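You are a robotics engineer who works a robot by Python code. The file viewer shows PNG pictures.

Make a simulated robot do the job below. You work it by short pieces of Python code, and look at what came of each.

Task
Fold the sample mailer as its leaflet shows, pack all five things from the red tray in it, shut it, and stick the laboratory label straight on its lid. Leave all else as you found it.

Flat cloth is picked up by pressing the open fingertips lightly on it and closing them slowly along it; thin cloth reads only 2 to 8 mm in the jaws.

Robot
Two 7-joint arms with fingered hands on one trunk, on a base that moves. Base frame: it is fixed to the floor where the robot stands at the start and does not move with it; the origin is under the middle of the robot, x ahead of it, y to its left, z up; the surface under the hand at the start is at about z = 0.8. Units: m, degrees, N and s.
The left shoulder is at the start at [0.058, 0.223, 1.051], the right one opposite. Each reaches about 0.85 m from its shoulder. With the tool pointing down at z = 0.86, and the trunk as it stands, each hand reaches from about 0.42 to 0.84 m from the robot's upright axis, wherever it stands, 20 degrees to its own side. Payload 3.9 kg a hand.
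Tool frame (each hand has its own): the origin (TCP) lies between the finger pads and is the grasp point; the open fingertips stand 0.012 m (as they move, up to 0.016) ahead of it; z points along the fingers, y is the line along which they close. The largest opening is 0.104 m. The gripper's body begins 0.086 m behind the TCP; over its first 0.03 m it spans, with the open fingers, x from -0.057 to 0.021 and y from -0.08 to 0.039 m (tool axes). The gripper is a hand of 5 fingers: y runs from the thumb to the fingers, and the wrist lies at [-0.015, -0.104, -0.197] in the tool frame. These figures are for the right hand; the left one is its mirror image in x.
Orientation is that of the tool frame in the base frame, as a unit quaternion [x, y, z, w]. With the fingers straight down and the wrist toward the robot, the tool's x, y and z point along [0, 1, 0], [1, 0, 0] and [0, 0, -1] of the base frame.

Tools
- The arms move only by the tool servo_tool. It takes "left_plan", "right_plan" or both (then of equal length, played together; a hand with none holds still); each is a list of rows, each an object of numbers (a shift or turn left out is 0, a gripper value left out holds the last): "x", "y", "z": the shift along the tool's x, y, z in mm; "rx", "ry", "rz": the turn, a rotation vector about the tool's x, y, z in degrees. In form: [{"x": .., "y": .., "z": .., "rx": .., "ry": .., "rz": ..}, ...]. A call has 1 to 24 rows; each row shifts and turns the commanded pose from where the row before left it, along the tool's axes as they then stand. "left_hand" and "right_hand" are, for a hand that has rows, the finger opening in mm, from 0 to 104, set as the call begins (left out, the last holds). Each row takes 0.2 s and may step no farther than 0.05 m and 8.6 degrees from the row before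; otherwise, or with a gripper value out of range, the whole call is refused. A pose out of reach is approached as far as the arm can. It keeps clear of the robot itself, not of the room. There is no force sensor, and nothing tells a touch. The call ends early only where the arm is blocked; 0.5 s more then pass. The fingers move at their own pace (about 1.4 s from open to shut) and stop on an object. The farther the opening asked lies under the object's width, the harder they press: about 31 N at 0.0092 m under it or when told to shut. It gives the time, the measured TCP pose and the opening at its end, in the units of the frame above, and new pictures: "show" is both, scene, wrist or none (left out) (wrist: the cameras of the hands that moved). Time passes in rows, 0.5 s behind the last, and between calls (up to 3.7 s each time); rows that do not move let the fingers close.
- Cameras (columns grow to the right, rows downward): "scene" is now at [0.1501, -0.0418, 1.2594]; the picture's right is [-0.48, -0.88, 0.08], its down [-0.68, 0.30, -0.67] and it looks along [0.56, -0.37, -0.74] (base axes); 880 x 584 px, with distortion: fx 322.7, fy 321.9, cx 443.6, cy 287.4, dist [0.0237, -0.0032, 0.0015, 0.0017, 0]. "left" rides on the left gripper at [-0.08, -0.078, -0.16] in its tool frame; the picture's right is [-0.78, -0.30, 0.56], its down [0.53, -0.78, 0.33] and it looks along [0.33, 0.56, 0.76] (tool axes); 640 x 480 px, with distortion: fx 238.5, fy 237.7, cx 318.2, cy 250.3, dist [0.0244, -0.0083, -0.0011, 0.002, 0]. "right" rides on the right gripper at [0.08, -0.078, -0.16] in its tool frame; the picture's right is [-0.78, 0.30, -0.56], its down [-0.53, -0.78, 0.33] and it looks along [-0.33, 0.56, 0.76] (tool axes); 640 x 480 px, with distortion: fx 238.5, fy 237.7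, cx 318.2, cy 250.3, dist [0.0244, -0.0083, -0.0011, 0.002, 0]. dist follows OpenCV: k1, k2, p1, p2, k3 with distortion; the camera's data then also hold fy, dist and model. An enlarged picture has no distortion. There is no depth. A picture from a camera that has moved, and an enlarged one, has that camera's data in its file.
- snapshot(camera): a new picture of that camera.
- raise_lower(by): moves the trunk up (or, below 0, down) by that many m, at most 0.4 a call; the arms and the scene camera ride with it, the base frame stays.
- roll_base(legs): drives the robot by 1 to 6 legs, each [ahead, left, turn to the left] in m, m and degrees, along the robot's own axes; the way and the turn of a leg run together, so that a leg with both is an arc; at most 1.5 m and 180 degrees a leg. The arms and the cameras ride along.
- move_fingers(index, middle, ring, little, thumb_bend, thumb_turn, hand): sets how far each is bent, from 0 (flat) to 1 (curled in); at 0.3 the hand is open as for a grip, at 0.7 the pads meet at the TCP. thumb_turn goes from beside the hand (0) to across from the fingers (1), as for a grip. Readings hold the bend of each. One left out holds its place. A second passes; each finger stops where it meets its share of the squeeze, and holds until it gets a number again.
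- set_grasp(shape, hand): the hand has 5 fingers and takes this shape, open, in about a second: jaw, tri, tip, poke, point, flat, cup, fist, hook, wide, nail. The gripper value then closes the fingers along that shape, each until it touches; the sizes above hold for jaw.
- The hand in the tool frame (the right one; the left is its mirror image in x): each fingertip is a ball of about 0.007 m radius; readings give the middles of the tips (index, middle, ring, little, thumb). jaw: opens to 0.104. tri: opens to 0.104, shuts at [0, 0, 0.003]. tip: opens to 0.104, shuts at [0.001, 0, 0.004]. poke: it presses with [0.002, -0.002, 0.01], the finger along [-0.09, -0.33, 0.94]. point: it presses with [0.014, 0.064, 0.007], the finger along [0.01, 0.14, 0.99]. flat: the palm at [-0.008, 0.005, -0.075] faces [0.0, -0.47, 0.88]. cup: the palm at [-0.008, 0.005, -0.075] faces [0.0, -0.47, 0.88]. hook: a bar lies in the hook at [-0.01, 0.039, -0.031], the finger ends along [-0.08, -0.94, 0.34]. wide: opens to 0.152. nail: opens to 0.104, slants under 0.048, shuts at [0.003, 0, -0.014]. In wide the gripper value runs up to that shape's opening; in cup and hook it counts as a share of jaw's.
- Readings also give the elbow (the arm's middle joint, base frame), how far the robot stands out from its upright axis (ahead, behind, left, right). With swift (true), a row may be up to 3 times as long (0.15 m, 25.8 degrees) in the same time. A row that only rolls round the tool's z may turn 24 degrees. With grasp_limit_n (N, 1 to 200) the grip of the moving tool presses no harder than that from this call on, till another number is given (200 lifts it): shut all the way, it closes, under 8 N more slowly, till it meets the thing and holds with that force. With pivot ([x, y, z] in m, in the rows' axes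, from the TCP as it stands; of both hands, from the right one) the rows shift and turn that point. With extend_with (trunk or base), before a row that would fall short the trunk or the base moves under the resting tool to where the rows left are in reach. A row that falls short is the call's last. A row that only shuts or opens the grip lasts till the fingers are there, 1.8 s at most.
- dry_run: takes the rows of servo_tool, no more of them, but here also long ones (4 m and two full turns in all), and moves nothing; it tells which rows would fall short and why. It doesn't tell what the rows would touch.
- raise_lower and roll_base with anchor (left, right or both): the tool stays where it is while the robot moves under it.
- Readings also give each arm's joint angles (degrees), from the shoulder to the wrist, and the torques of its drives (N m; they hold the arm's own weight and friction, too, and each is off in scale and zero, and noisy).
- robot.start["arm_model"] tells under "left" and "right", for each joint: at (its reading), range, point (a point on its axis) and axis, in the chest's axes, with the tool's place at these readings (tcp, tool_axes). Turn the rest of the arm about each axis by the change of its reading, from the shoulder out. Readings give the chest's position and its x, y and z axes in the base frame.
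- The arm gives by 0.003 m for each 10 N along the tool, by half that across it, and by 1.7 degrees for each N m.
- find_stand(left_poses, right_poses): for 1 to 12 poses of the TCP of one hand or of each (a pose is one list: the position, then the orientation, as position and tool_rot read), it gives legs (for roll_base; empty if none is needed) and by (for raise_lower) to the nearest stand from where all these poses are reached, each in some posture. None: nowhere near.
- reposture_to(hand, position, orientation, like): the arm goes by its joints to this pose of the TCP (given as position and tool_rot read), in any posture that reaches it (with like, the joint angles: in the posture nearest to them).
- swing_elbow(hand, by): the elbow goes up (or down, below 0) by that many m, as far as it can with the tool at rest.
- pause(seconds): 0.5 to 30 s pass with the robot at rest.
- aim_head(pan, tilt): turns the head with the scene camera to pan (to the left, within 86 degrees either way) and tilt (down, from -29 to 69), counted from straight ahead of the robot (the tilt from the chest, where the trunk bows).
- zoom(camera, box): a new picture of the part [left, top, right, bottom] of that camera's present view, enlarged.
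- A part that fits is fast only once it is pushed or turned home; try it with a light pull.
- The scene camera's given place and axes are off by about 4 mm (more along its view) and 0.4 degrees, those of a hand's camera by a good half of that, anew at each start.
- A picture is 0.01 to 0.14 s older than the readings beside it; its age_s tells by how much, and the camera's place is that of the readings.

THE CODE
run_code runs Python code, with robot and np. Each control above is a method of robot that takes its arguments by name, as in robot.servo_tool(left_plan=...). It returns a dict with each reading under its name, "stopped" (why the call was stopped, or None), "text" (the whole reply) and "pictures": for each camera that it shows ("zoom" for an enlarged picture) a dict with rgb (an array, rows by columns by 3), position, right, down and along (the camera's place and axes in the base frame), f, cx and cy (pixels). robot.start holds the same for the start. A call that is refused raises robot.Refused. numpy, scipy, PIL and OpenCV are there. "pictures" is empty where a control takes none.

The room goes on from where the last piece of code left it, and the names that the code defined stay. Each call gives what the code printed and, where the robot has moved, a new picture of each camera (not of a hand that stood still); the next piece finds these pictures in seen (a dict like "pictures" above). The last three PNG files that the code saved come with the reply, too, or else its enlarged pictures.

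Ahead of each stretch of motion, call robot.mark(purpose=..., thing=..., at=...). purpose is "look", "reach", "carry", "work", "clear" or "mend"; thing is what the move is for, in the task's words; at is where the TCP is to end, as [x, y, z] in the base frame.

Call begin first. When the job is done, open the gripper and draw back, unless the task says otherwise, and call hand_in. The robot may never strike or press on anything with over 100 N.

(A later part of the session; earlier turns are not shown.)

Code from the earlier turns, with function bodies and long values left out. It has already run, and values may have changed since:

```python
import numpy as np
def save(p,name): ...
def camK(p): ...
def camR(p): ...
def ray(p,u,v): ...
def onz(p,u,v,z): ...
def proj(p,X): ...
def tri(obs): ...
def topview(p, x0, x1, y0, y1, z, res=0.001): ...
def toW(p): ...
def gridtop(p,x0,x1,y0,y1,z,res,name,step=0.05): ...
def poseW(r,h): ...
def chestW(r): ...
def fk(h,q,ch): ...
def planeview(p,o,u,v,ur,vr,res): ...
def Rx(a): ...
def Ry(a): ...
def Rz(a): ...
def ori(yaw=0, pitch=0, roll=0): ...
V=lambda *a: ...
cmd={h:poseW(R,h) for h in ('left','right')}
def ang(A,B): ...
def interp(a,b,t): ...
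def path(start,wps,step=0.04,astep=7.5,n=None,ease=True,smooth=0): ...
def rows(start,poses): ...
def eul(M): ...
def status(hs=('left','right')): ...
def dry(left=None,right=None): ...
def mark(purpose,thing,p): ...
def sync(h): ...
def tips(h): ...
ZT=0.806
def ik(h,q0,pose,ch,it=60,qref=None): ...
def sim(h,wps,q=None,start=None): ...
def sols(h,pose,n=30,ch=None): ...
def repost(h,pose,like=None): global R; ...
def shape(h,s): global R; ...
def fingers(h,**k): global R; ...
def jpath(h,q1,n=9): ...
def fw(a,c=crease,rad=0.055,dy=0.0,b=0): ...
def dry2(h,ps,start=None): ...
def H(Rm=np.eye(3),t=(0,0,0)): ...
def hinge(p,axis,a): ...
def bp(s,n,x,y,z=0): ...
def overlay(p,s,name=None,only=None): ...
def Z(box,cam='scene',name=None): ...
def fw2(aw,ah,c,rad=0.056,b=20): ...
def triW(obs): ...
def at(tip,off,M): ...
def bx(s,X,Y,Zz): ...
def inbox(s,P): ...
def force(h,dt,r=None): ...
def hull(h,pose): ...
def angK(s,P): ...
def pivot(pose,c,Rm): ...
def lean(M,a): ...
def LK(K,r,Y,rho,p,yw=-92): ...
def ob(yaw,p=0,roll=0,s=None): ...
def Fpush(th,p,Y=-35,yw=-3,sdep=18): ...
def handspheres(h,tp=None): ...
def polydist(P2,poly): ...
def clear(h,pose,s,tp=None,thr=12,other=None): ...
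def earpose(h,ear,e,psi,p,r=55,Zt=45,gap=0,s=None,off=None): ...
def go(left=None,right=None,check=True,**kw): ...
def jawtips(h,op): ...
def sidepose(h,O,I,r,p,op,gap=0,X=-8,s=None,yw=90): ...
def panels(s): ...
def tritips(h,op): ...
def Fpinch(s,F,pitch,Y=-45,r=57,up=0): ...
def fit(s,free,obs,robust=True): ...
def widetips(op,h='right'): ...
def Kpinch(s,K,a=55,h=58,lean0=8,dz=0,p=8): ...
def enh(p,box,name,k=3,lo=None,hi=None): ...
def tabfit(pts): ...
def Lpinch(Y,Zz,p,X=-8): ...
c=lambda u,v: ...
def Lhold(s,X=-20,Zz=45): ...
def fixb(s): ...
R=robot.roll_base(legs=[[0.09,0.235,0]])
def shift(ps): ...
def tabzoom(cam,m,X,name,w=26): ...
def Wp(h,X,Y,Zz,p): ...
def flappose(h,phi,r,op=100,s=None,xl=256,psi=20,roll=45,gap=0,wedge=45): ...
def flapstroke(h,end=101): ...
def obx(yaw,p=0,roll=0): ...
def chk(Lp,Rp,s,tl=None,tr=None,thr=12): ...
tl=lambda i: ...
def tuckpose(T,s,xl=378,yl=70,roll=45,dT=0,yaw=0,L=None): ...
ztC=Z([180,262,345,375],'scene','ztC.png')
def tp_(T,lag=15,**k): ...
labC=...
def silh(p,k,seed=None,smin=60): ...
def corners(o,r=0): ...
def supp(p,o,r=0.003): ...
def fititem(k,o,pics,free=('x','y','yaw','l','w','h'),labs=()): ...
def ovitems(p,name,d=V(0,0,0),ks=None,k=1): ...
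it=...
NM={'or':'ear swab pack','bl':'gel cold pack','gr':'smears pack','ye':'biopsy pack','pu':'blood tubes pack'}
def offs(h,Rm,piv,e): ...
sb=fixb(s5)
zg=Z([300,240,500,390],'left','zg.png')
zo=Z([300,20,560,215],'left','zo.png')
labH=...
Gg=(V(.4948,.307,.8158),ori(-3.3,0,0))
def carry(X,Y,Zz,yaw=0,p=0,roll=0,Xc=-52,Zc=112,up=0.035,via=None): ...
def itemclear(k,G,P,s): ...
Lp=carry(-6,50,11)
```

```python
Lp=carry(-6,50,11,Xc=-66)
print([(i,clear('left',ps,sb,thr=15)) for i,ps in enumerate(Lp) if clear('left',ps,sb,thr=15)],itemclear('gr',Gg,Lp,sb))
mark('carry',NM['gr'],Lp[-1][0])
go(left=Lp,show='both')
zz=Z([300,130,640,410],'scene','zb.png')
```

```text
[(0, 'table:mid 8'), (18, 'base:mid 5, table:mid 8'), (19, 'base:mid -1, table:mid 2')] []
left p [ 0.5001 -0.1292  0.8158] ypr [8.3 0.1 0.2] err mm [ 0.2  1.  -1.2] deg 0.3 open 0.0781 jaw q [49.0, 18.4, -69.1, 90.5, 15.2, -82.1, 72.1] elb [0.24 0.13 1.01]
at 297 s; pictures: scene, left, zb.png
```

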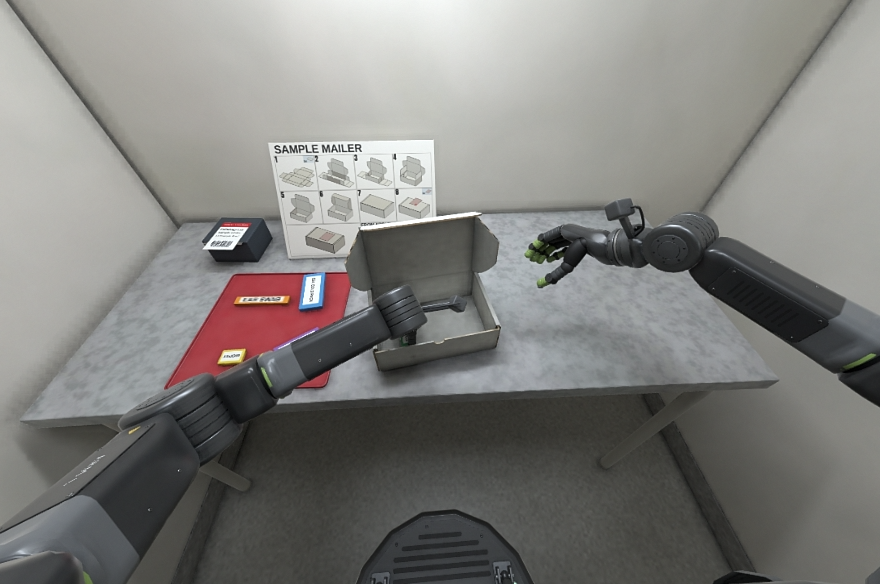

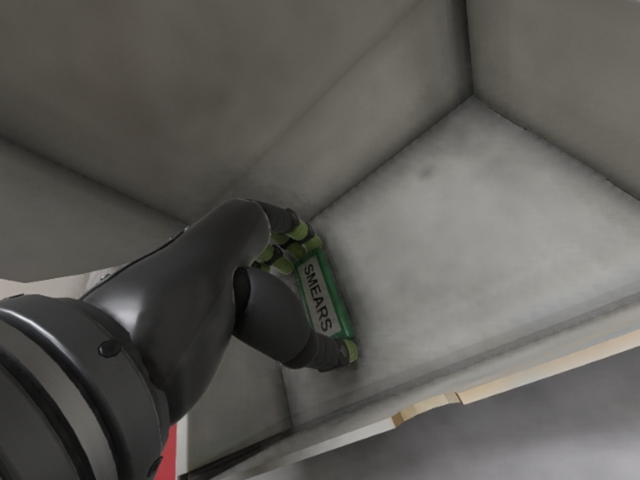

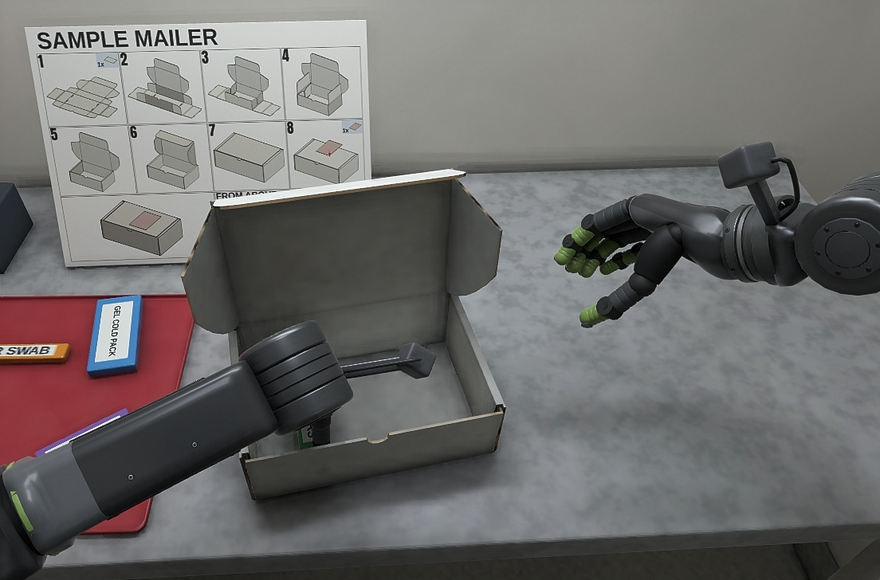

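```python
def leave(H,Xc=-66,Zc=106,wait=3,via=None):
    c=cmd['left'];X,Y,Zz=inbox(sb,c[0])[0];M=c[1]
    Bp=bx(sb,Xc,185,Zc);mid=H[0]*0.6+Bp*0.4;mid[2]=max(ZT+(Zc-16)/1000,H[0][2]+0.015)
    W=[(bx(sb,X-2,Y,Zz+28),M),(bx(sb,X-6,Y+2,Zc-12),M),(bx(sb,(Xc+X)/2-12,max(Y,40)+25,Zc),M),(Bp,M)]+(via or [(mid,interp((mid,M),(mid,H[1]),0.6)[1])])+[H]
    P=[c]*wait+[(c[0]+V(0,0,0.008),M)]
    return P+path(P[-1],W,step=0.038,smooth=1)
def warn(P,op=None,thr=12):
    print([(i,c) for i,c in enumerate([clear('left',ps,sb,None if op is None else jawtips('left',op),thr=thr,other=poseW(R,'right')) for ps in P]) if c])
Gy=(V(.4593,.2405,.8165),ori(0.8,0,0))
Lp=leave((Gy[0]+V(0,0,0.035),Gy[1]));print(len(Lp));warn(Lp,92)
mark('reach',NM['ye'],Gy[0])
go(left=Lp,lh=92,show='both')
```

```text
18
[(0, 'base:mid -1, table:mid 2'), (1, 'base:mid -1, table:mid 2'), (2, 'base:mid -1, table:mid 2'), (3, 'base:mid 7, table:mid 10'), (5, 'F:th 12'), (6, 'F:th 6')]
left p [0.463  0.2394 0.8523] ypr [1.2 0.3 0. ] err mm [ 3.7 -1.1  0.8] deg 0.5 open 0.0917 jaw q [36.8, 71.4, -53.2, 98.4, 51.3, -44.3, 35.3] elb [0.08 0.35 1.13]
at 303 s; pictures: scene, left
```

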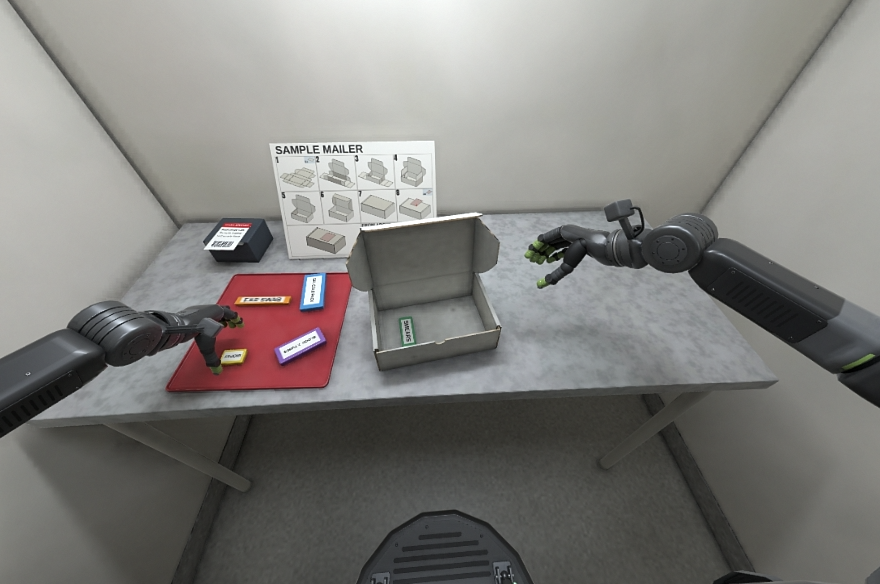

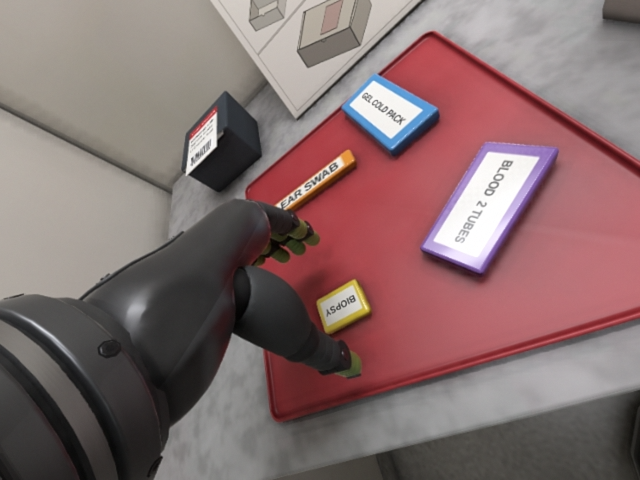

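```python
pL5=seen['left']
zp=Z([400,125,600,290],'left','zp.png');zgb=Z([370,290,450,360],'scene','zgb.png')
Gy=(V(.458,.241,.8168),ori(0.6,0,0))
go(left=[(interp(cmd['left'],Gy,f)) for f in (0.25,0.55,0.8,0.95,1)],lh=50)
go(left=[Gy]*5,lh=20,grasp_limit_n=15,show='wrist')
print(np.round(tips('left'),4))
```

```text
left p [0.4582 0.2403 0.8154] ypr [ 0.7  0.3 -0. ] err mm [ 0.2 -0.7 -1.4] deg 0.3 open 0.0483 jaw q [33.8, 69.2, -54.2, 95.3, 48.4, -40.1, 35.6] elb [0.08 0.35 1.11]
left p [0.4584 0.2404 0.8155] ypr [ 0.7  0.4 -0. ] err mm [ 0.4 -0.6 -1.3] deg 0.4 open 0.0281 jaw q [33.7, 69.2, -54.2, 95.3, 48.3, -40.1, 35.7] elb [0.08 0.35 1.11]
[[0.48   0.2349 0.812 ]
 [0.4794 0.252  0.8116]
 [0.4774 0.2689 0.8153]
 [0.4759 0.2821 0.8271]
 [0.4369 0.2386 0.813 ]]
at 306 s; pictures: scene, left, zp.png, zgb.png
```

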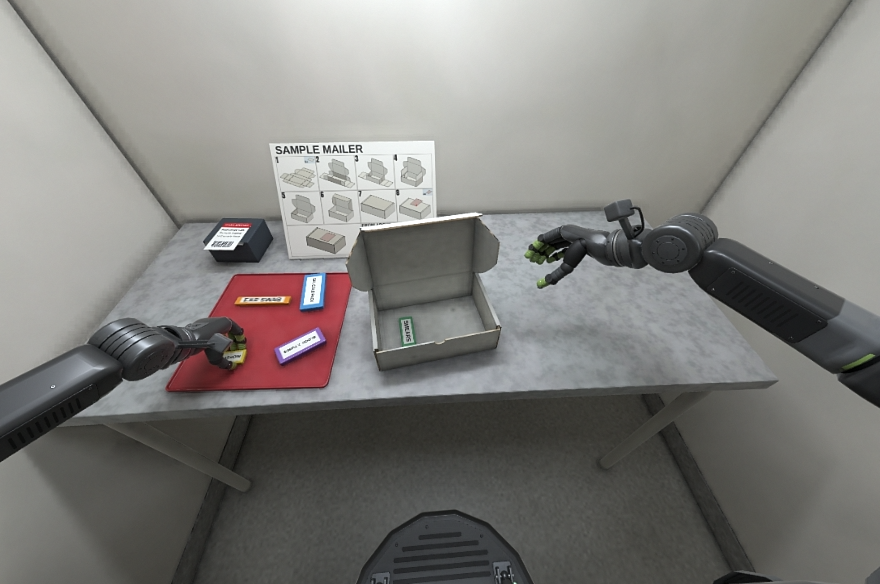

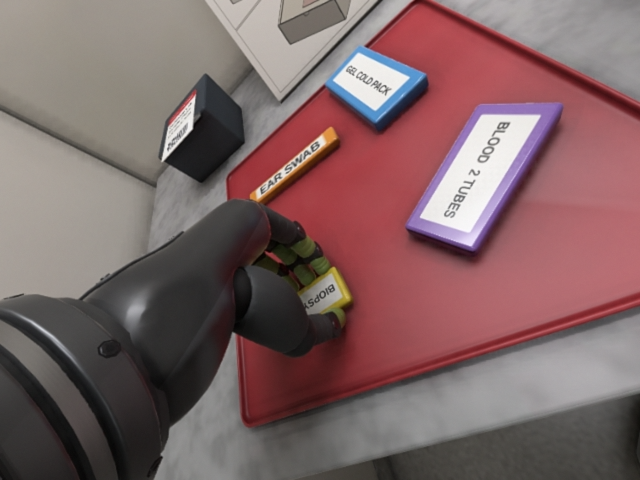

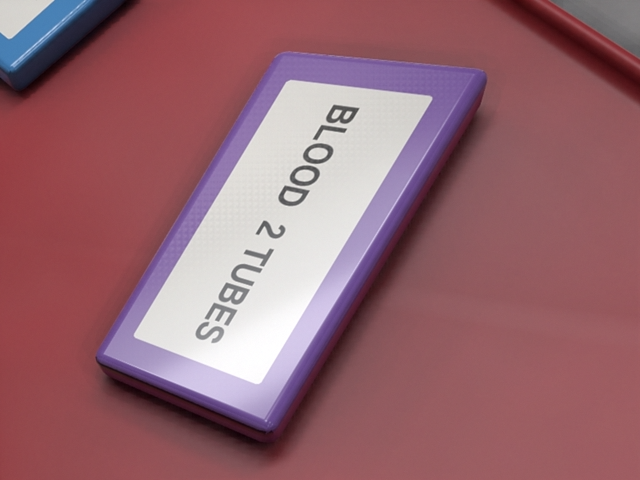

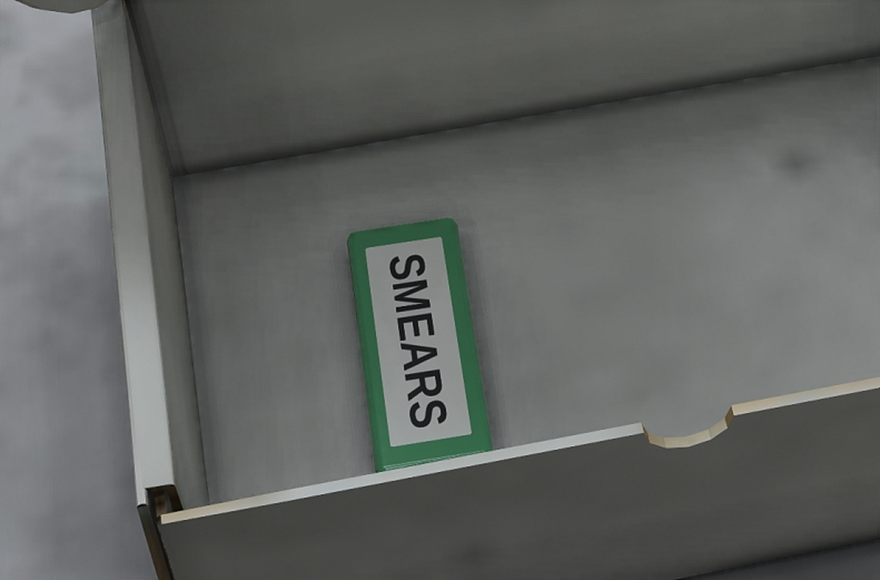

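```python
P=np.array([onz(toW(zgb),u,v,0.818) for u,v in [(366,249),(441,236),(471,434),(392,446)]]);gc=P.mean(0)+V(0,0.002,0);print(gc,inbox(sb,gc))
P=np.array([onz(toW(zp),u,v,0.821) for u,v in [(133,337),(286,80),(433,97),(260,384)]]);d=P[1]-P[0]+P[2]-P[3];print(P.mean(0),np.degrees(np.arctan2(d[1],d[0])))
print([triW([(ztC,*a),(zp,*b)]) for a,b in zip(labC['pu'],[(133,337),(286,80),(433,97),(260,384)])])
gX,gY,_=inbox(sb,gc)[0]
Lp=carry(gX,gY-3,23,Xc=-52);warn(Lp);print(itemclear('ye',Gy,Lp,sb))
mark('carry',NM['ye'],Lp[-1][0])
go(left=Lp,show='wrist')
```

```text
[ 0.50221859 -0.1255475   0.818     ] [[-3.  54.3 12. ]]
[0.47746828 0.10609996 0.821     ] -57.77956158916885
[(array([0.4706, 0.1482, 0.8202]), array([0.9, 0.9])), (array([0.5147, 0.0795, 0.8187]), array([0.6, 0.6])), (array([0.4863, 0.0634, 0.8208]), array([0.7, 0.7])), (array([0.4435, 0.1313, 0.8219]), array([0.9, 0.9]))]
[(0, 'table:mid 10'), (16, 'base:mid 11')]
[]
left p [ 0.5033 -0.1295  0.8291] ypr [8.6 0.1 0.2] err mm [ 0.7 -1.   0.1] deg 0.3 open 0.0276 jaw q [49.7, 18.4, -68.4, 91.3, 15.7, -83.5, 71.7] elb [0.24 0.13 1.01]
at 310 s; pictures: scene, left
```

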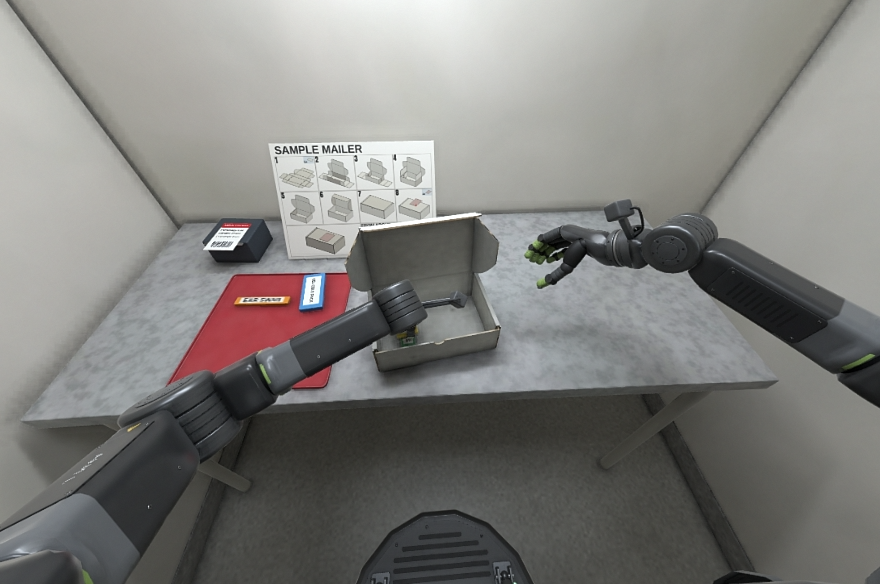

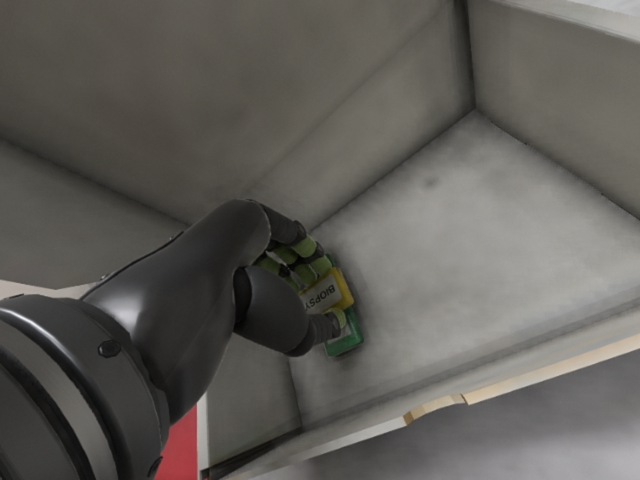

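```python
it['pu'].update(x=.478,y=.106,yaw=-57.9)
Mb=ori(-82.7,0,12)
Hb=(V(0.622,0.110,0.975),Mb)
Lp=leave(Hb,Xc=-52,Zc=112,via=[(V(0.50,0.085,0.945),ori(-30,0,5)),(V(0.57,0.105,0.965),ori(-62,0,10))]);print(len(Lp));warn(Lp,48)
sim('left',Lp[9::3]+[Hb],start=Lp[8],q=[52,30,-60,105,20,-85,75])
print(chestW(R), {k:R[k] for k in R if 'stand' in k or 'ahead' in k or 'trunk' in k})
```

```text
24
[(0, 'base:mid 11'), (1, 'base:mid 11'), (2, 'base:mid 11')]
[ 0.442 -0.024  0.919] [7.6 0.  0.1] q [ 50  40 -61 119  28 -93  70] err 0 0 elb [0.21 0.24 1.05] wr [ 0.34 -0.02  1.12]
[0.464 0.037 0.93 ] [-9.   0.4  2.3] q [ 52  53 -59 116  41 -74  47] err 0 0 elb [0.17 0.3  1.09] wr [0.36 0.06 1.13]
[0.501 0.082 0.945] [-30.2   0.2   5.1] q [ 57  57 -59 103  62 -60  10] err 0 0 elb [0.17 0.31 1.12] wr [0.41 0.13 1.14]
[0.547 0.098 0.958] [-51.2   0.3   8.3] q [ 63  52 -58  86  82 -60 -28] err 0 0 elb [0.19 0.29 1.12] wr [0.47 0.17 1.16]
[0.596 0.108 0.97 ] [-72.4   0.1  11. ] q [ 70  41 -56  61  95 -71 -66] err 0 0 elb [0.25 0.25 1.13] wr [0.54 0.2  1.17]
[0.622 0.11  0.975] [-82.7  -0.   12. ] q [ 76  32 -56  41  97 -79 -86] err 0 0 elb [0.28 0.21 1.15] wr [0.58 0.21 1.17]
(array([-0.03470264, -0.17978912,  1.2141    ]), array([[ 0.99981277, -0.00805316,  0.01759479],
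       [ 0.00807552,  0.99996667, -0.00120036],
       [-0.01758454,  0.00134222,  0.99984448]])) {'trunk travel left (down, up)': [-0.326, 0.065], 'stands out': [0.583, 0.35, 0.379, 0.583]}
at 310 s; pictures: none, as the robot has not moved
```

```python
mark('reach',NM['bl'],(0.637,0.112,0.816))
go(left=Lp,lh=50)
R=robot.raise_lower(by=-0.115,anchor='right');print(R['stopped'])
cmd['left']=(cmd['left'][0]+V(0,0,-0.115),cmd['left'][1]);status()
print(chestW(R))
```

```text
left p [0.622  0.1094 0.976 ] ypr [-82.9  -0.1  11.9] err mm [-0.  -0.6  1. ] deg 0.3 open 0.0499 jaw q [75.1, 31.8, -53.5, 41.0, 94.8, -80.5, -85.1] elb [0.28 0.2  1.15]
None
left p [0.6237 0.1083 0.8607] ypr [-82.7  -0.2  12. ] err mm [ 1.7 -1.7  0.7] deg 0.2 open 0.0499 jaw q [68.6, 30.0, -25.9, 55.8, 73.9, -91.4, -78.6] elb [0.29 0.21 0.97]
right p [ 0.5032 -0.3843  0.9965] ypr [ 0.9  0.6 40.1] err mm [-0.3 -0.8  4. ] deg 0.2 open 0.0613 wide q [66.8, 65.9, -43.9, 111.9, 85.3, -58.6, 54.0] elb [ 0.17 -0.69  1.03]
(array([-0.00611365, -0.17897101,  1.0941    ]), array([[ 9.92777811e-01, -8.05884830e-03,  1.19696589e-01],
       [ 8.05217689e-03,  9.99967435e-01,  5.39391485e-04],
       [-1.19697038e-01,  4.28322213e-04,  9.92810372e-01]]))
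at 319 s; pictures: scene, left
```

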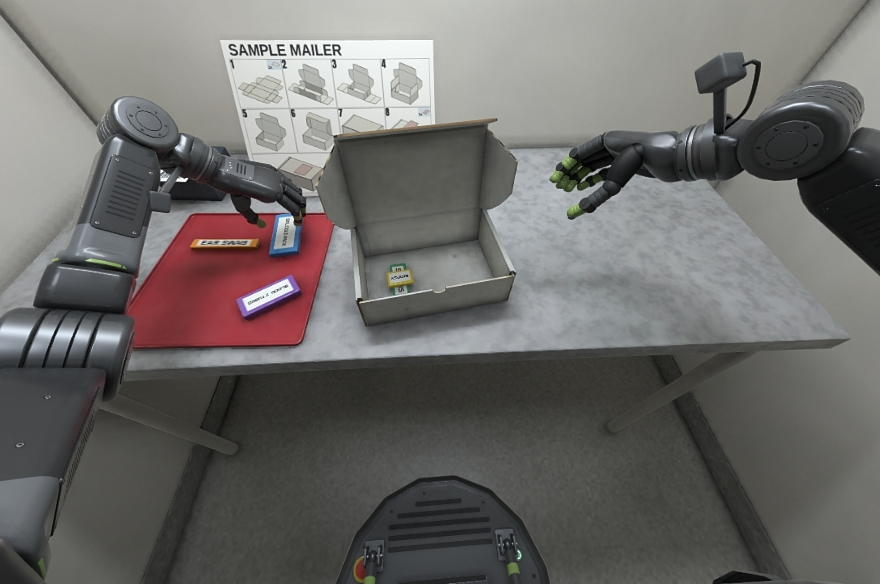

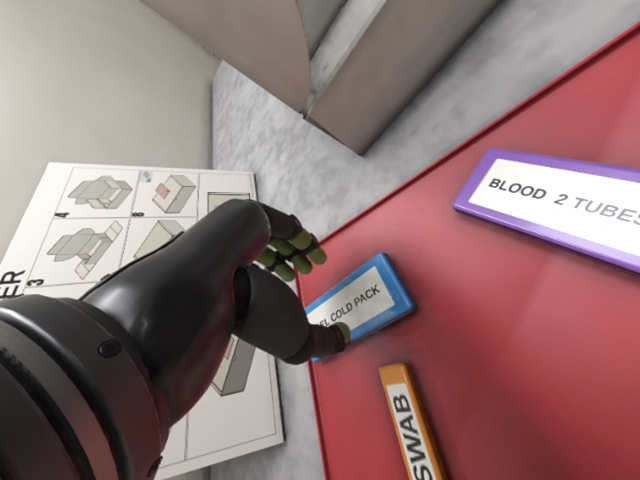

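```python
sync('left');sync('right')
pL6=seen['left'];ovitems(pL6,'o1.png',k=2,ks=['bl','or','pu'])
Gb=(V(.6395,.1112,.8162),ori(-82.8,0,12))
T_=Gb[0]+jawtips('left',72)@Gb[1].T;print(np.round(T_,4));print(np.round(corners(it['or'])[1::2],4),np.round(corners(it['bl'])[1::2],4))
sim('left',[Gb])
```

```text
[[0.6397 0.0684 0.8115]
 [0.6563 0.0705 0.8146]
 [0.6721 0.0715 0.822 ]
 [0.683  0.0743 0.8416]
 [0.6346 0.1544 0.8138]]
[[0.6257 0.1647 0.8175]
 [0.6037 0.1654 0.8175]
 [0.6303 0.2946 0.8175]
 [0.6083 0.2953 0.8175]] [[0.5845 0.0777 0.8215]
 [0.5775 0.1322 0.8215]
 [0.7025 0.0928 0.8215]
 [0.6955 0.1473 0.8215]]
[0.64  0.111 0.816] [-82.8   0.   12. ] q [ 69  27 -27  45  73 -87 -87] err 0 0 elb [0.3  0.19 0.97] wr [0.6  0.21 1.01]
at 319 s; pictures: o1.png
```

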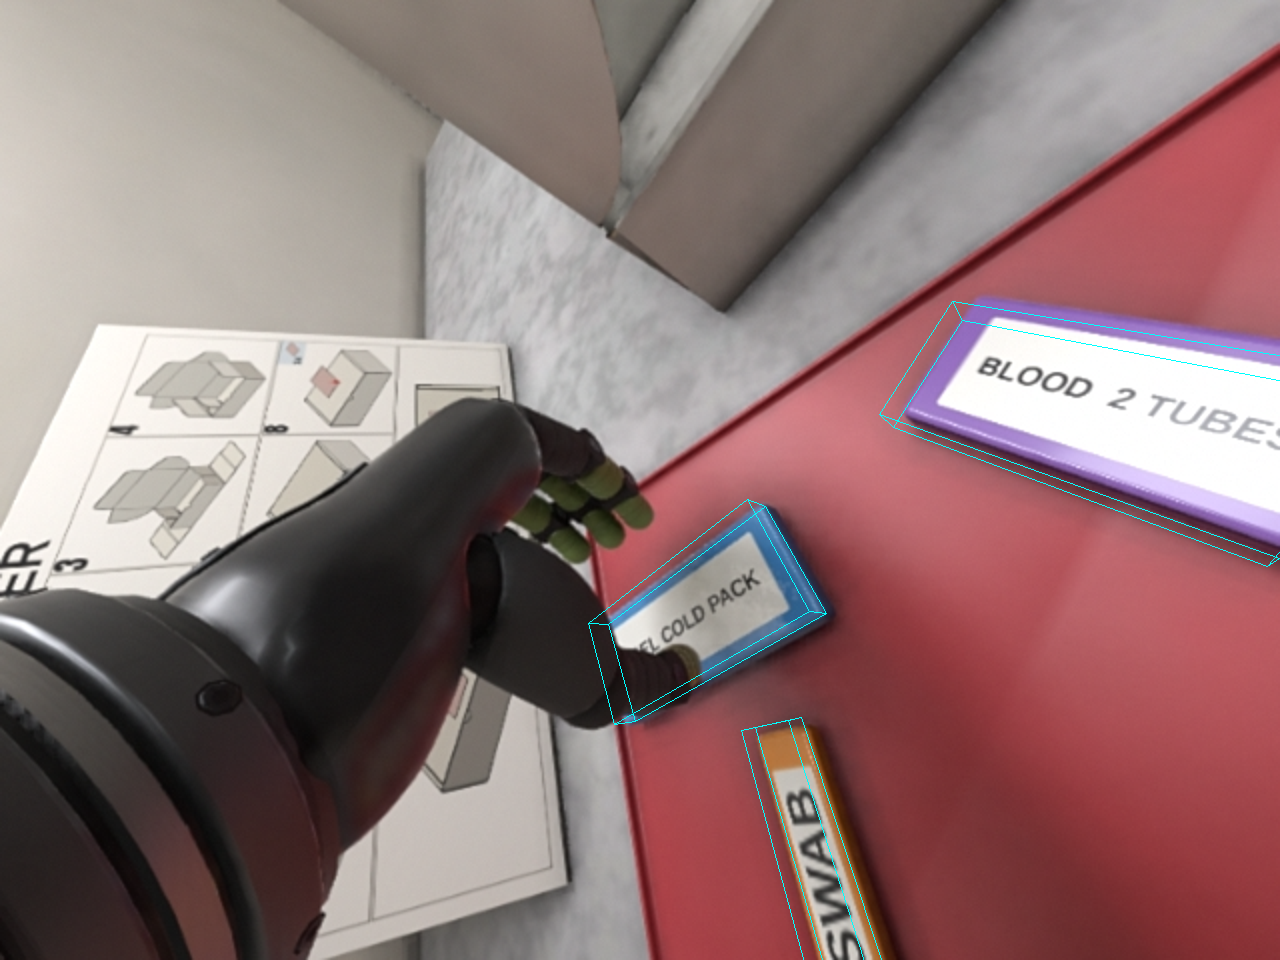

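```python
Gb=(V(.638,.1120,.8165),ori(-82.8,0,12))
A=(Gb[0]+V(0,0,0.026),Gb[1])
go(left=[interp(cmd['left'],A,0.5),A]+[interp(A,Gb,f) for f in (0.35,0.7,0.92,1)],lh=73)
go(left=[Gb]*6,lh=43,grasp_limit_n=20,show='wrist')
print(np.round(tips('left'),4))
```

```text
left p [0.6375 0.1144 0.8177] ypr [-82.8   0.1  12.3] err mm [-0.5  2.4  1.2] deg 0.4 open 0.0729 jaw q [68.4, 27.4, -26.5, 46.6, 72.8, -86.9, -86.1] elb [0.29 0.19 0.97]
left p [0.6376 0.111  0.8173] ypr [-82.9   0.3  12.4] err mm [-0.4 -1.   0.8] deg 0.5 open 0.0469 jaw q [68.5, 27.4, -26.3, 46.3, 73.1, -86.9, -86.4] elb [0.3  0.19 0.97]
[[0.636  0.08   0.812 ]
 [0.654  0.0819 0.8164]
 [0.6675 0.0879 0.8237]
 [0.6801 0.089  0.838 ]
 [0.6331 0.1438 0.8138]]
at 323 s; pictures: scene, left
```

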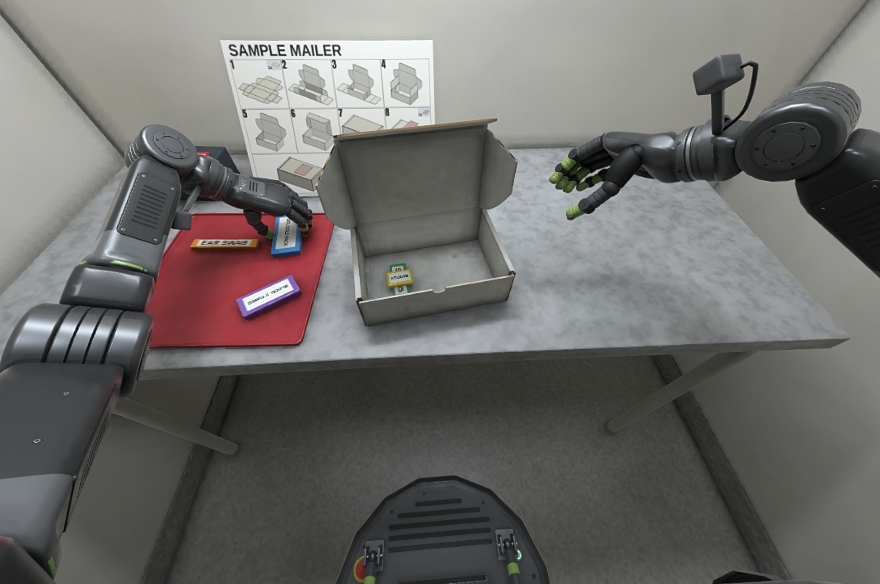

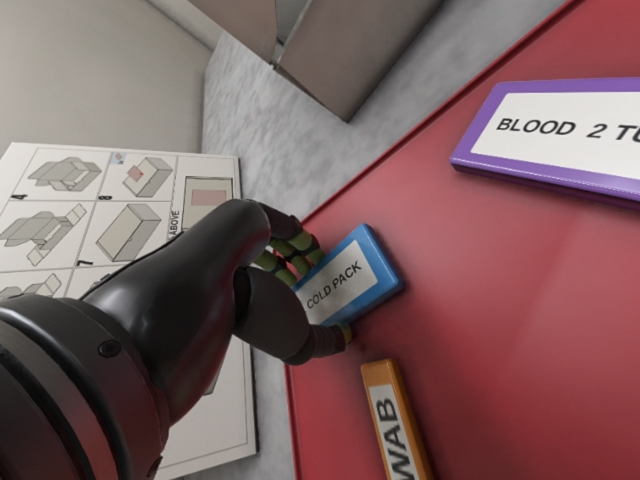

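```python
it['bl'].update(x=.638,y=.112,w=.053)
Lp=carry(-8,-40,11.5,yaw=-3,roll=12,Xc=-58,Zc=116,via=[(V(0.585,0.115,0.885),ori(-62,0,12)),(V(0.50,0.085,0.912),ori(-25,0,12))]);print(len(Lp));warn(Lp);print(itemclear('bl',Gb,Lp,sb))
q=sim('left',Lp[2::3]+[Lp[-1]])
```

```text
24
[(0, 'table:idx 8'), (20, 'OTHER cam-th 24'), (21, 'OTHER cam-th 17'), (22, 'base:idx 3, table:idx 7, OTHER cam-th 20'), (23, 'base:idx -3, table:idx 1, OTHER cam-th 22')]
[]
[0.615 0.113 0.866] [-73.7  -0.   12. ] q [ 65  33 -25  65  72 -88 -67] err 0 0 elb [0.28 0.22 0.96] wr [0.56 0.21 1.06]
[0.561 0.107 0.893] [-51.6  -0.   12. ] q [ 54  41 -22  93  64 -85 -31] err 0 0 elb [0.23 0.26 0.93] wr [0.48 0.17 1.09]
[0.51  0.087 0.908] [-29.5  -0.   12. ] q [ 51  44 -25 113  50 -91   3] err 0 0 elb [0.21 0.27 0.93] wr [0.41 0.12 1.1 ]
[0.46  0.028 0.918] [-7.4 -0.  12. ] q [  60   40  -41  126   39 -109   40] err 0 0 elb [0.25 0.25 0.95] wr [0.35 0.02 1.11]
[ 0.443 -0.057  0.922] [ 5.4  0.  12. ] q [  84   31  -71  122   47 -115   76] err 0 0 elb [0.32 0.2  1.03] wr [ 0.34 -0.09  1.12]
[ 0.479 -0.156  0.917] [ 5.4  0.  12. ] q [  98   14  -87  104   54 -105   85] err 0 0 elb [0.35 0.11 1.1 ] wr [ 0.38 -0.19  1.11]
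[ 0.509 -0.219  0.871] [ 5.4  0.  12. ] q [ 98   3 -96  88  54 -95  86] err 0 0 elb [0.36 0.04 1.1 ] wr [ 0.41 -0.25  1.07]
[ 0.511 -0.22   0.818] [ 5.4  0.  12. ] q [  94    2 -100   86   50  -91   89] err 0 0 elb [0.36 0.04 1.07] wr [ 0.41 -0.26  1.01]
[ 0.511 -0.22   0.818] [ 5.4  0.  12. ] q [  94    2 -100   86   50  -91   89] err 0 0 elb [0.36 0.04 1.07] wr [ 0.41 -0.26  1.01]
at 323 s; pictures: none, as the robot has not moved
```

```python
def carry2(W,X,Y,Zz,Mt,up=0.035):
    c=cmd['left'];P=[(c[0]+V(0,0,0.008),c[1])]
    P+=path(P[0],[(c[0]+V(0,0,up),c[1])]+W+[(bx(sb,X,Y,Zz+18),Mt)],step=0.038,ease=False,smooth=1)
    return P+[(bx(sb,X,Y,Zz+6),Mt),(bx(sb,X,Y,Zz),Mt)]
Mt=obx(-8,0,12)
W=[(V(0.585,0.115,0.885),ori(-65,0,12)),(V(0.51,0.085,0.912),ori(-38,0,12)),(bx(sb,-48,170,114),obx(-27,0,12)),(bx(sb,-38,70,114),obx(-18,0,12)),(bx(sb,-14,-25,106),obx(-10,0,12)),(bx(sb,-8,-38,75),Mt)]
Lp=carry2(W,-8,-39,11.8,Mt);print(len(Lp))
Rpark=(cmd['right'][0]+Rz(sb['yaw'])@V(0,-0.03,0),cmd['right'][1])
Rp=path(cmd['right'],[Rpark],n=6)
print([(i,c) for i,c in enumerate([clear('left',ps,sb,other=Rpark) for ps in Lp]) if c]);print(itemclear('bl',Gb,Lp,sb))
q=sim('left',Lp[2::2]+[Lp[-1]])
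```

```text
21
[(0, 'table:idx 8'), (10, 'fl:mid 9'), (11, 'fl:ring 12'), (19, 'base:idx 3, table:idx 7'), (20, 'base:idx -3, table:idx 1')]
[(18, 19, 'Ir')]
[0.611 0.114 0.869] [-73.7  -0.   12. ] q [ 64  33 -25  66  73 -88 -66] err 0 0 elb [0.27 0.22 0.96] wr [0.56 0.21 1.06]
[0.569 0.108 0.89 ] [-59.3  -0.   12. ] q [ 56  40 -22  88  68 -86 -42] err 0 0 elb [0.24 0.25 0.94] wr [0.49 0.18 1.09]
[0.529 0.093 0.905] [-45.   0.  12.] q [ 52  43 -22 104  60 -87 -18] err 0 0 elb [0.21 0.27 0.93] wr [0.44 0.15 1.1 ]
[0.489 0.054 0.914] [-32.1  -0.   12. ] q [ 52  43 -28 118  51 -93   7] err 0 0 elb [0.22 0.27 0.93] wr [0.39 0.09 1.11]
[ 0.453 -0.007  0.919] [-21.1  -0.   12. ] q [  60   38  -41  127   42 -104   31] err 0 0 elb [0.25 0.24 0.94] wr [0.35 0.01 1.11]
[ 0.455 -0.075  0.92 ] [-13.3  -0.   12. ] q [  71   28  -56  122   39 -110   49] err 0 0 elb [0.3  0.19 0.97] wr [ 0.35 -0.08  1.12]
[ 0.478 -0.144  0.917] [-7. -0. 12.] q [  81   17  -68  110   39 -110   62] err 0 0 elb [0.34 0.13 1.01] wr [ 0.37 -0.16  1.11]
[ 0.503 -0.203  0.9  ] [-1.5 -0.  12. ] q [  86    7  -77   95   41 -105   70] err 0 0 elb [0.35 0.07 1.04] wr [ 0.4  -0.23  1.1 ]
[ 0.511 -0.219  0.836] [ 0.4  0.  12. ] q [ 84   4 -86  89  39 -98  76] err 0 0 elb [0.35 0.05 1.02] wr [ 0.41 -0.25  1.03]
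[ 0.511 -0.219  0.818] [ 0.4  0.  12. ] q [ 83   4 -87  88  38 -96  77] err 0 0 elb [0.35 0.05 1.01] wr [ 0.41 -0.25  1.01]
[ 0.511 -0.219  0.818] [ 0.4  0.  12. ] q [ 83   4 -87  88  38 -96  77] err 0 0 elb [0.35 0.05 1.01] wr [ 0.41 -0.25  1.01]
at 323 s; pictures: none, as the robot has not moved
```

```python
mark('carry',NM['bl'],Lp[-1][0])
go(left=Lp,right=Rp,show='both')
zz=Z([280,90,620,350],'scene','zb.png')
```

```text
left p [ 0.5086 -0.2176  0.8181] ypr [ 0.1  0.1 12.3] err mm [-2.3  0.9  0.3] deg 0.4 open 0.0475 jaw q [81.7, 4.8, -86.0, 89.2, 36.3, -97.4, 75.9] elb [0.35 0.05 1.01]
right p [ 0.5079 -0.4127  0.993 ] ypr [ 0.9  0.5 40. ] err mm [ 0.3  1.3 -3.5] deg 0.1 open 0.0613 wide q [65.1, 68.1, -42.5, 108.8, 89.6, -57.9, 48.0] elb [ 0.16 -0.7   1.03]
at 328 s; pictures: scene, right, left, zb.png
```

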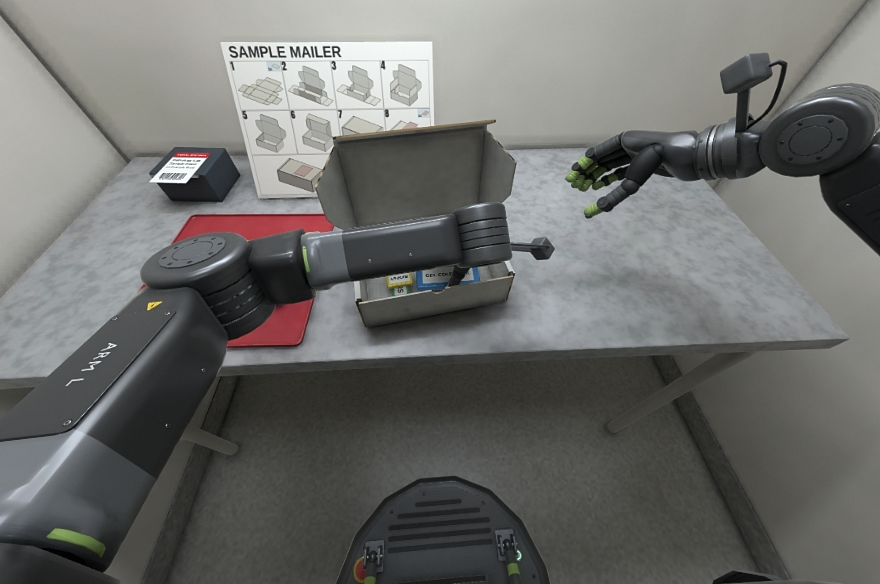

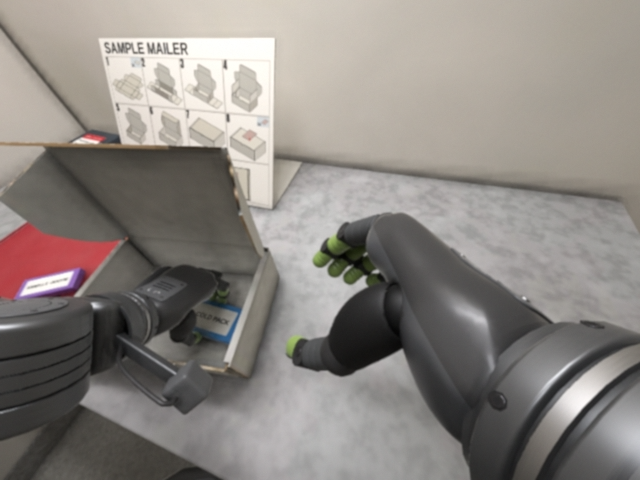

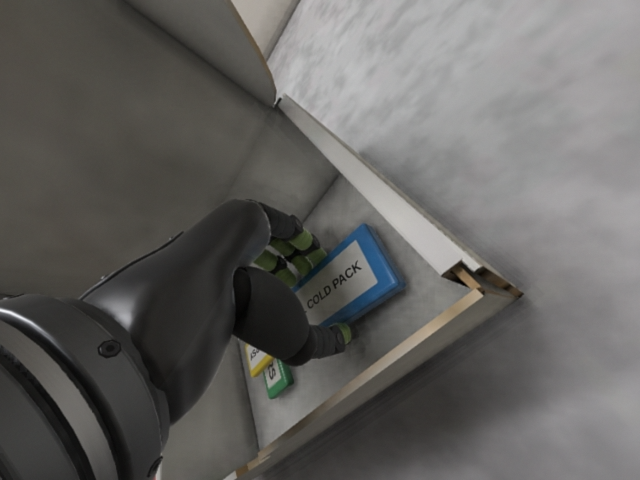

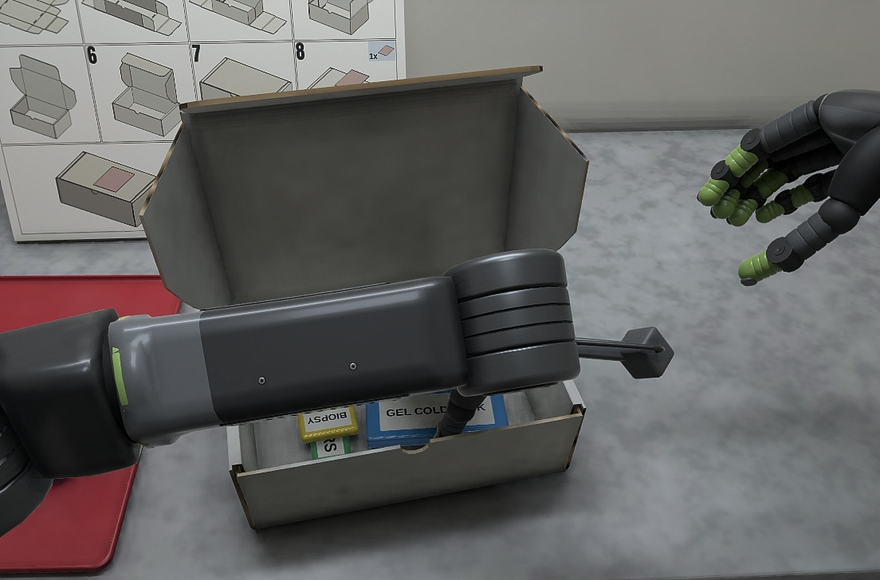

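```python
zlB=Z([135,135,255,215],'scene','zlB.png')
def leave2(W,wait=3):
    c=cmd['left'];X,Y,Zz=inbox(sb,c[0])[0];M=c[1]
    P=[c]*wait+[(c[0]+V(0,0,0.008),M)]
    return P+path(P[-1],[(bx(sb,X,Y,Zz+30),M),(bx(sb,X-2,Y+3,max(92,Zz+40)),M)]+W,step=0.038,smooth=1)
Gp=(V(.478,.106,.8165),ori(32.1,0,0))
Lp=leave2([(bx(sb,-32,60,108),obx(-8,0,5)),(bx(sb,-52,170,106),obx(0,0,0)),(V(0.465,0.065,0.895),ori(22,0,0)),(Gp[0]+V(0,0,0.036),Gp[1])]);print(len(Lp));warn(Lp+[Gp],66)
q=sim('left',Lp[4::2]+[Gp])
```

```text
17
[(0, 'base:idx -2, table:idx 2'), (1, 'base:idx -2, table:idx 2'), (2, 'base:idx -2, table:idx 2'), (3, 'base:idx 6, table:idx 10'), (10, 'fl:ring 11'), (17, 'table:mid 1')]
[ 0.51  -0.218  0.85 ] [ 0.4  0.  12. ] q [ 86   5 -85  90  40 -99  76] err 0 0 elb [0.35 0.05 1.03] wr [ 0.41 -0.25  1.05]
[ 0.5   -0.194  0.898] [ 0.4 -0.  10.3] q [  92   10  -85   97   48 -100   78] err 0 0 elb [0.36 0.08 1.07] wr [ 0.4  -0.22  1.09]
[ 0.476 -0.131  0.912] [0.9 0.  5.7] q [ 95  25 -85 112  53 -97  82] err 0 0 elb [0.34 0.16 1.09] wr [ 0.37 -0.14  1.11]
[ 0.452 -0.063  0.913] [5.  0.1 2.1] q [ 97  39 -86 124  55 -94  87] err 0 0 elb [0.3  0.23 1.09] wr [ 0.35 -0.06  1.11]
[0.447 0.005 0.907] [12.5  0.   0.1] q [ 96  51 -87 128  55 -91  88] err 0 0 elb [0.25 0.29 1.09] wr [ 0.34 -0.    1.1 ]
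[0.466 0.069 0.886] [23.4 -0.   0. ] q [ 94  57 -89 124  51 -90  90] err 0 0 elb [0.22 0.31 1.08] wr [0.36 0.04 1.08]
[0.478 0.106 0.852] [32.1 -0.   0. ] q [ 91  59 -91 119  47 -88  94] err 0 0 elb [0.21 0.31 1.07] wr [0.38 0.06 1.05]
[0.478 0.106 0.816] [32.1 -0.   0. ] q [ 87  58 -93 118  43 -85  97] err 0 0 elb [0.22 0.31 1.06] wr [0.38 0.06 1.01]
at 328 s; pictures: zlB.png
```

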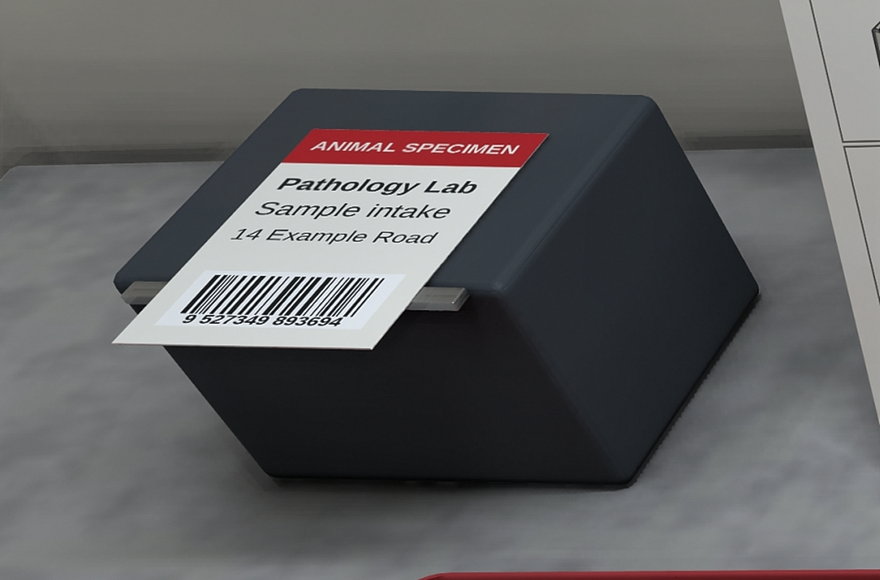

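```python
mark('reach',NM['pu'],Gp[0])
H_=Lp[-1]
Lp2=Lp[:-1]+[H_]+[interp(H_,Gp,f) for f in (0.45,0.8,1)]
go(left=Lp2,lh=66)
go(left=[Gp]*5,lh=33,grasp_limit_n=20,show='both')
print(np.round(tips('left'),4))
zz=Z([340,200,530,335],'scene','zb.png')
```

```text
left p [0.475  0.1058 0.8161] ypr [32.1  0.2 -0.3] err mm [-3.  -0.2 -0.4] deg 0.3 open 0.0667 jaw q [73.4, 57.8, -76.7, 118.9, 38.8, -90.6, 91.2] elb [0.2  0.31 1.02]
left p [0.4747 0.1056 0.8159] ypr [32.1  0.  -0.4] err mm [-3.3 -0.4 -0.6] deg 0.4 open 0.039 jaw q [73.4, 57.8, -76.6, 118.9, 39.0, -90.5, 91.1] elb [0.2  0.31 1.02]
[[0.4997 0.1158 0.8123]
 [0.4918 0.1282 0.8121]
 [0.4834 0.1432 0.8158]
 [0.4705 0.1528 0.8273]
 [0.4515 0.0897 0.8121]]
at 335 s; pictures: scene, left, zb.png
```

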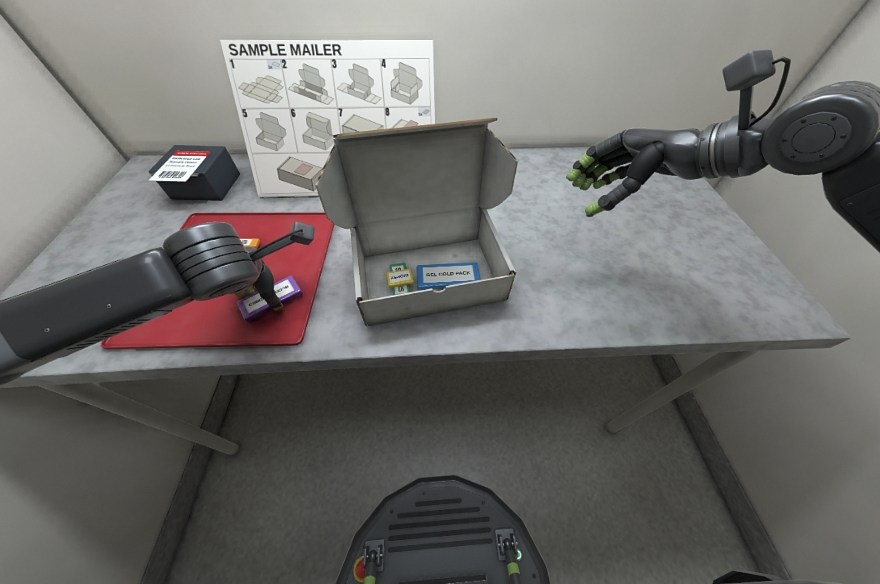

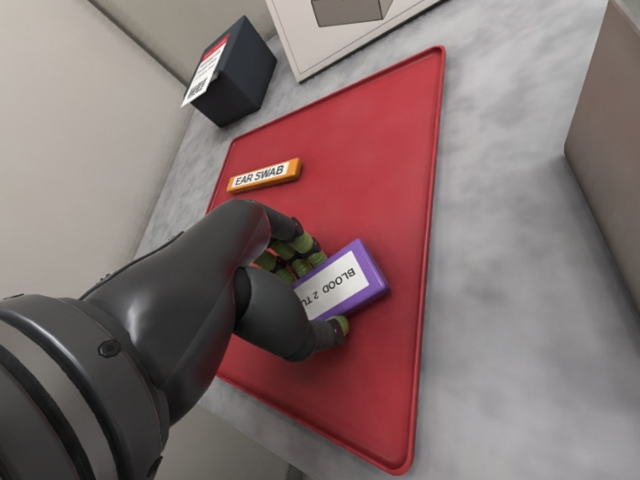

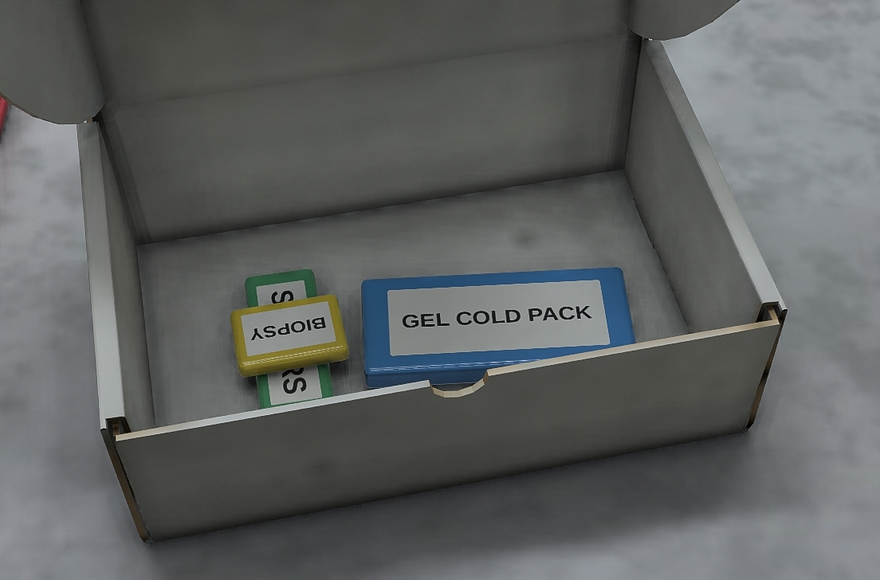

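```python
offs('left',np.eye(3),V(0,0,0),V(-0.0025,0,0))
P=np.array([onz(toW(zz),u,v,0.821) for u,v in [(388,290),(599,280),(610,344),(391,355)]]);bc=P.mean(0)+V(0,0.002,0);d=P[1]-P[0]+P[2]-P[3];print(bc,inbox(sb,bc),np.degrees(np.arctan2(d[1],d[0])))
Mt=obx(-8,0,0);X,Y=-9,-38
W=[(V(0.463,0.06,0.895),ori(18,0,0)),(bx(sb,-52,165,112),obx(-4,0,0)),(bx(sb,-36,70,112),Mt),(bx(sb,-14,-22,104),Mt),(bx(sb,X,Y+2,75),Mt)]
Lp=carry2(W,X,Y,26.3,Mt);print(len(Lp));warn(Lp);print(itemclear('pu',Gp,Lp,sb))
mark('carry',NM['pu'],Lp[-1][0])
go(left=Lp,show='wrist')
```

```text
[ 0.50788403 -0.2179471   0.821     ] [[-10.9 -38.   15. ]] -89.52070874226649
15
[(0, 'table:th 9')]
[(5, 18, 'Sl')]
left p [ 0.5115 -0.2192  0.8309] ypr [0.5 0.2 0.1] err mm [ 1.7 -1.5 -1.4] deg 0.3 open 0.0382 jaw q [80.7, 11.4, -82.3, 95.5, 37.8, -89.8, 80.4] elb [0.34 0.1  1.01]
at 339 s; pictures: scene, left
```

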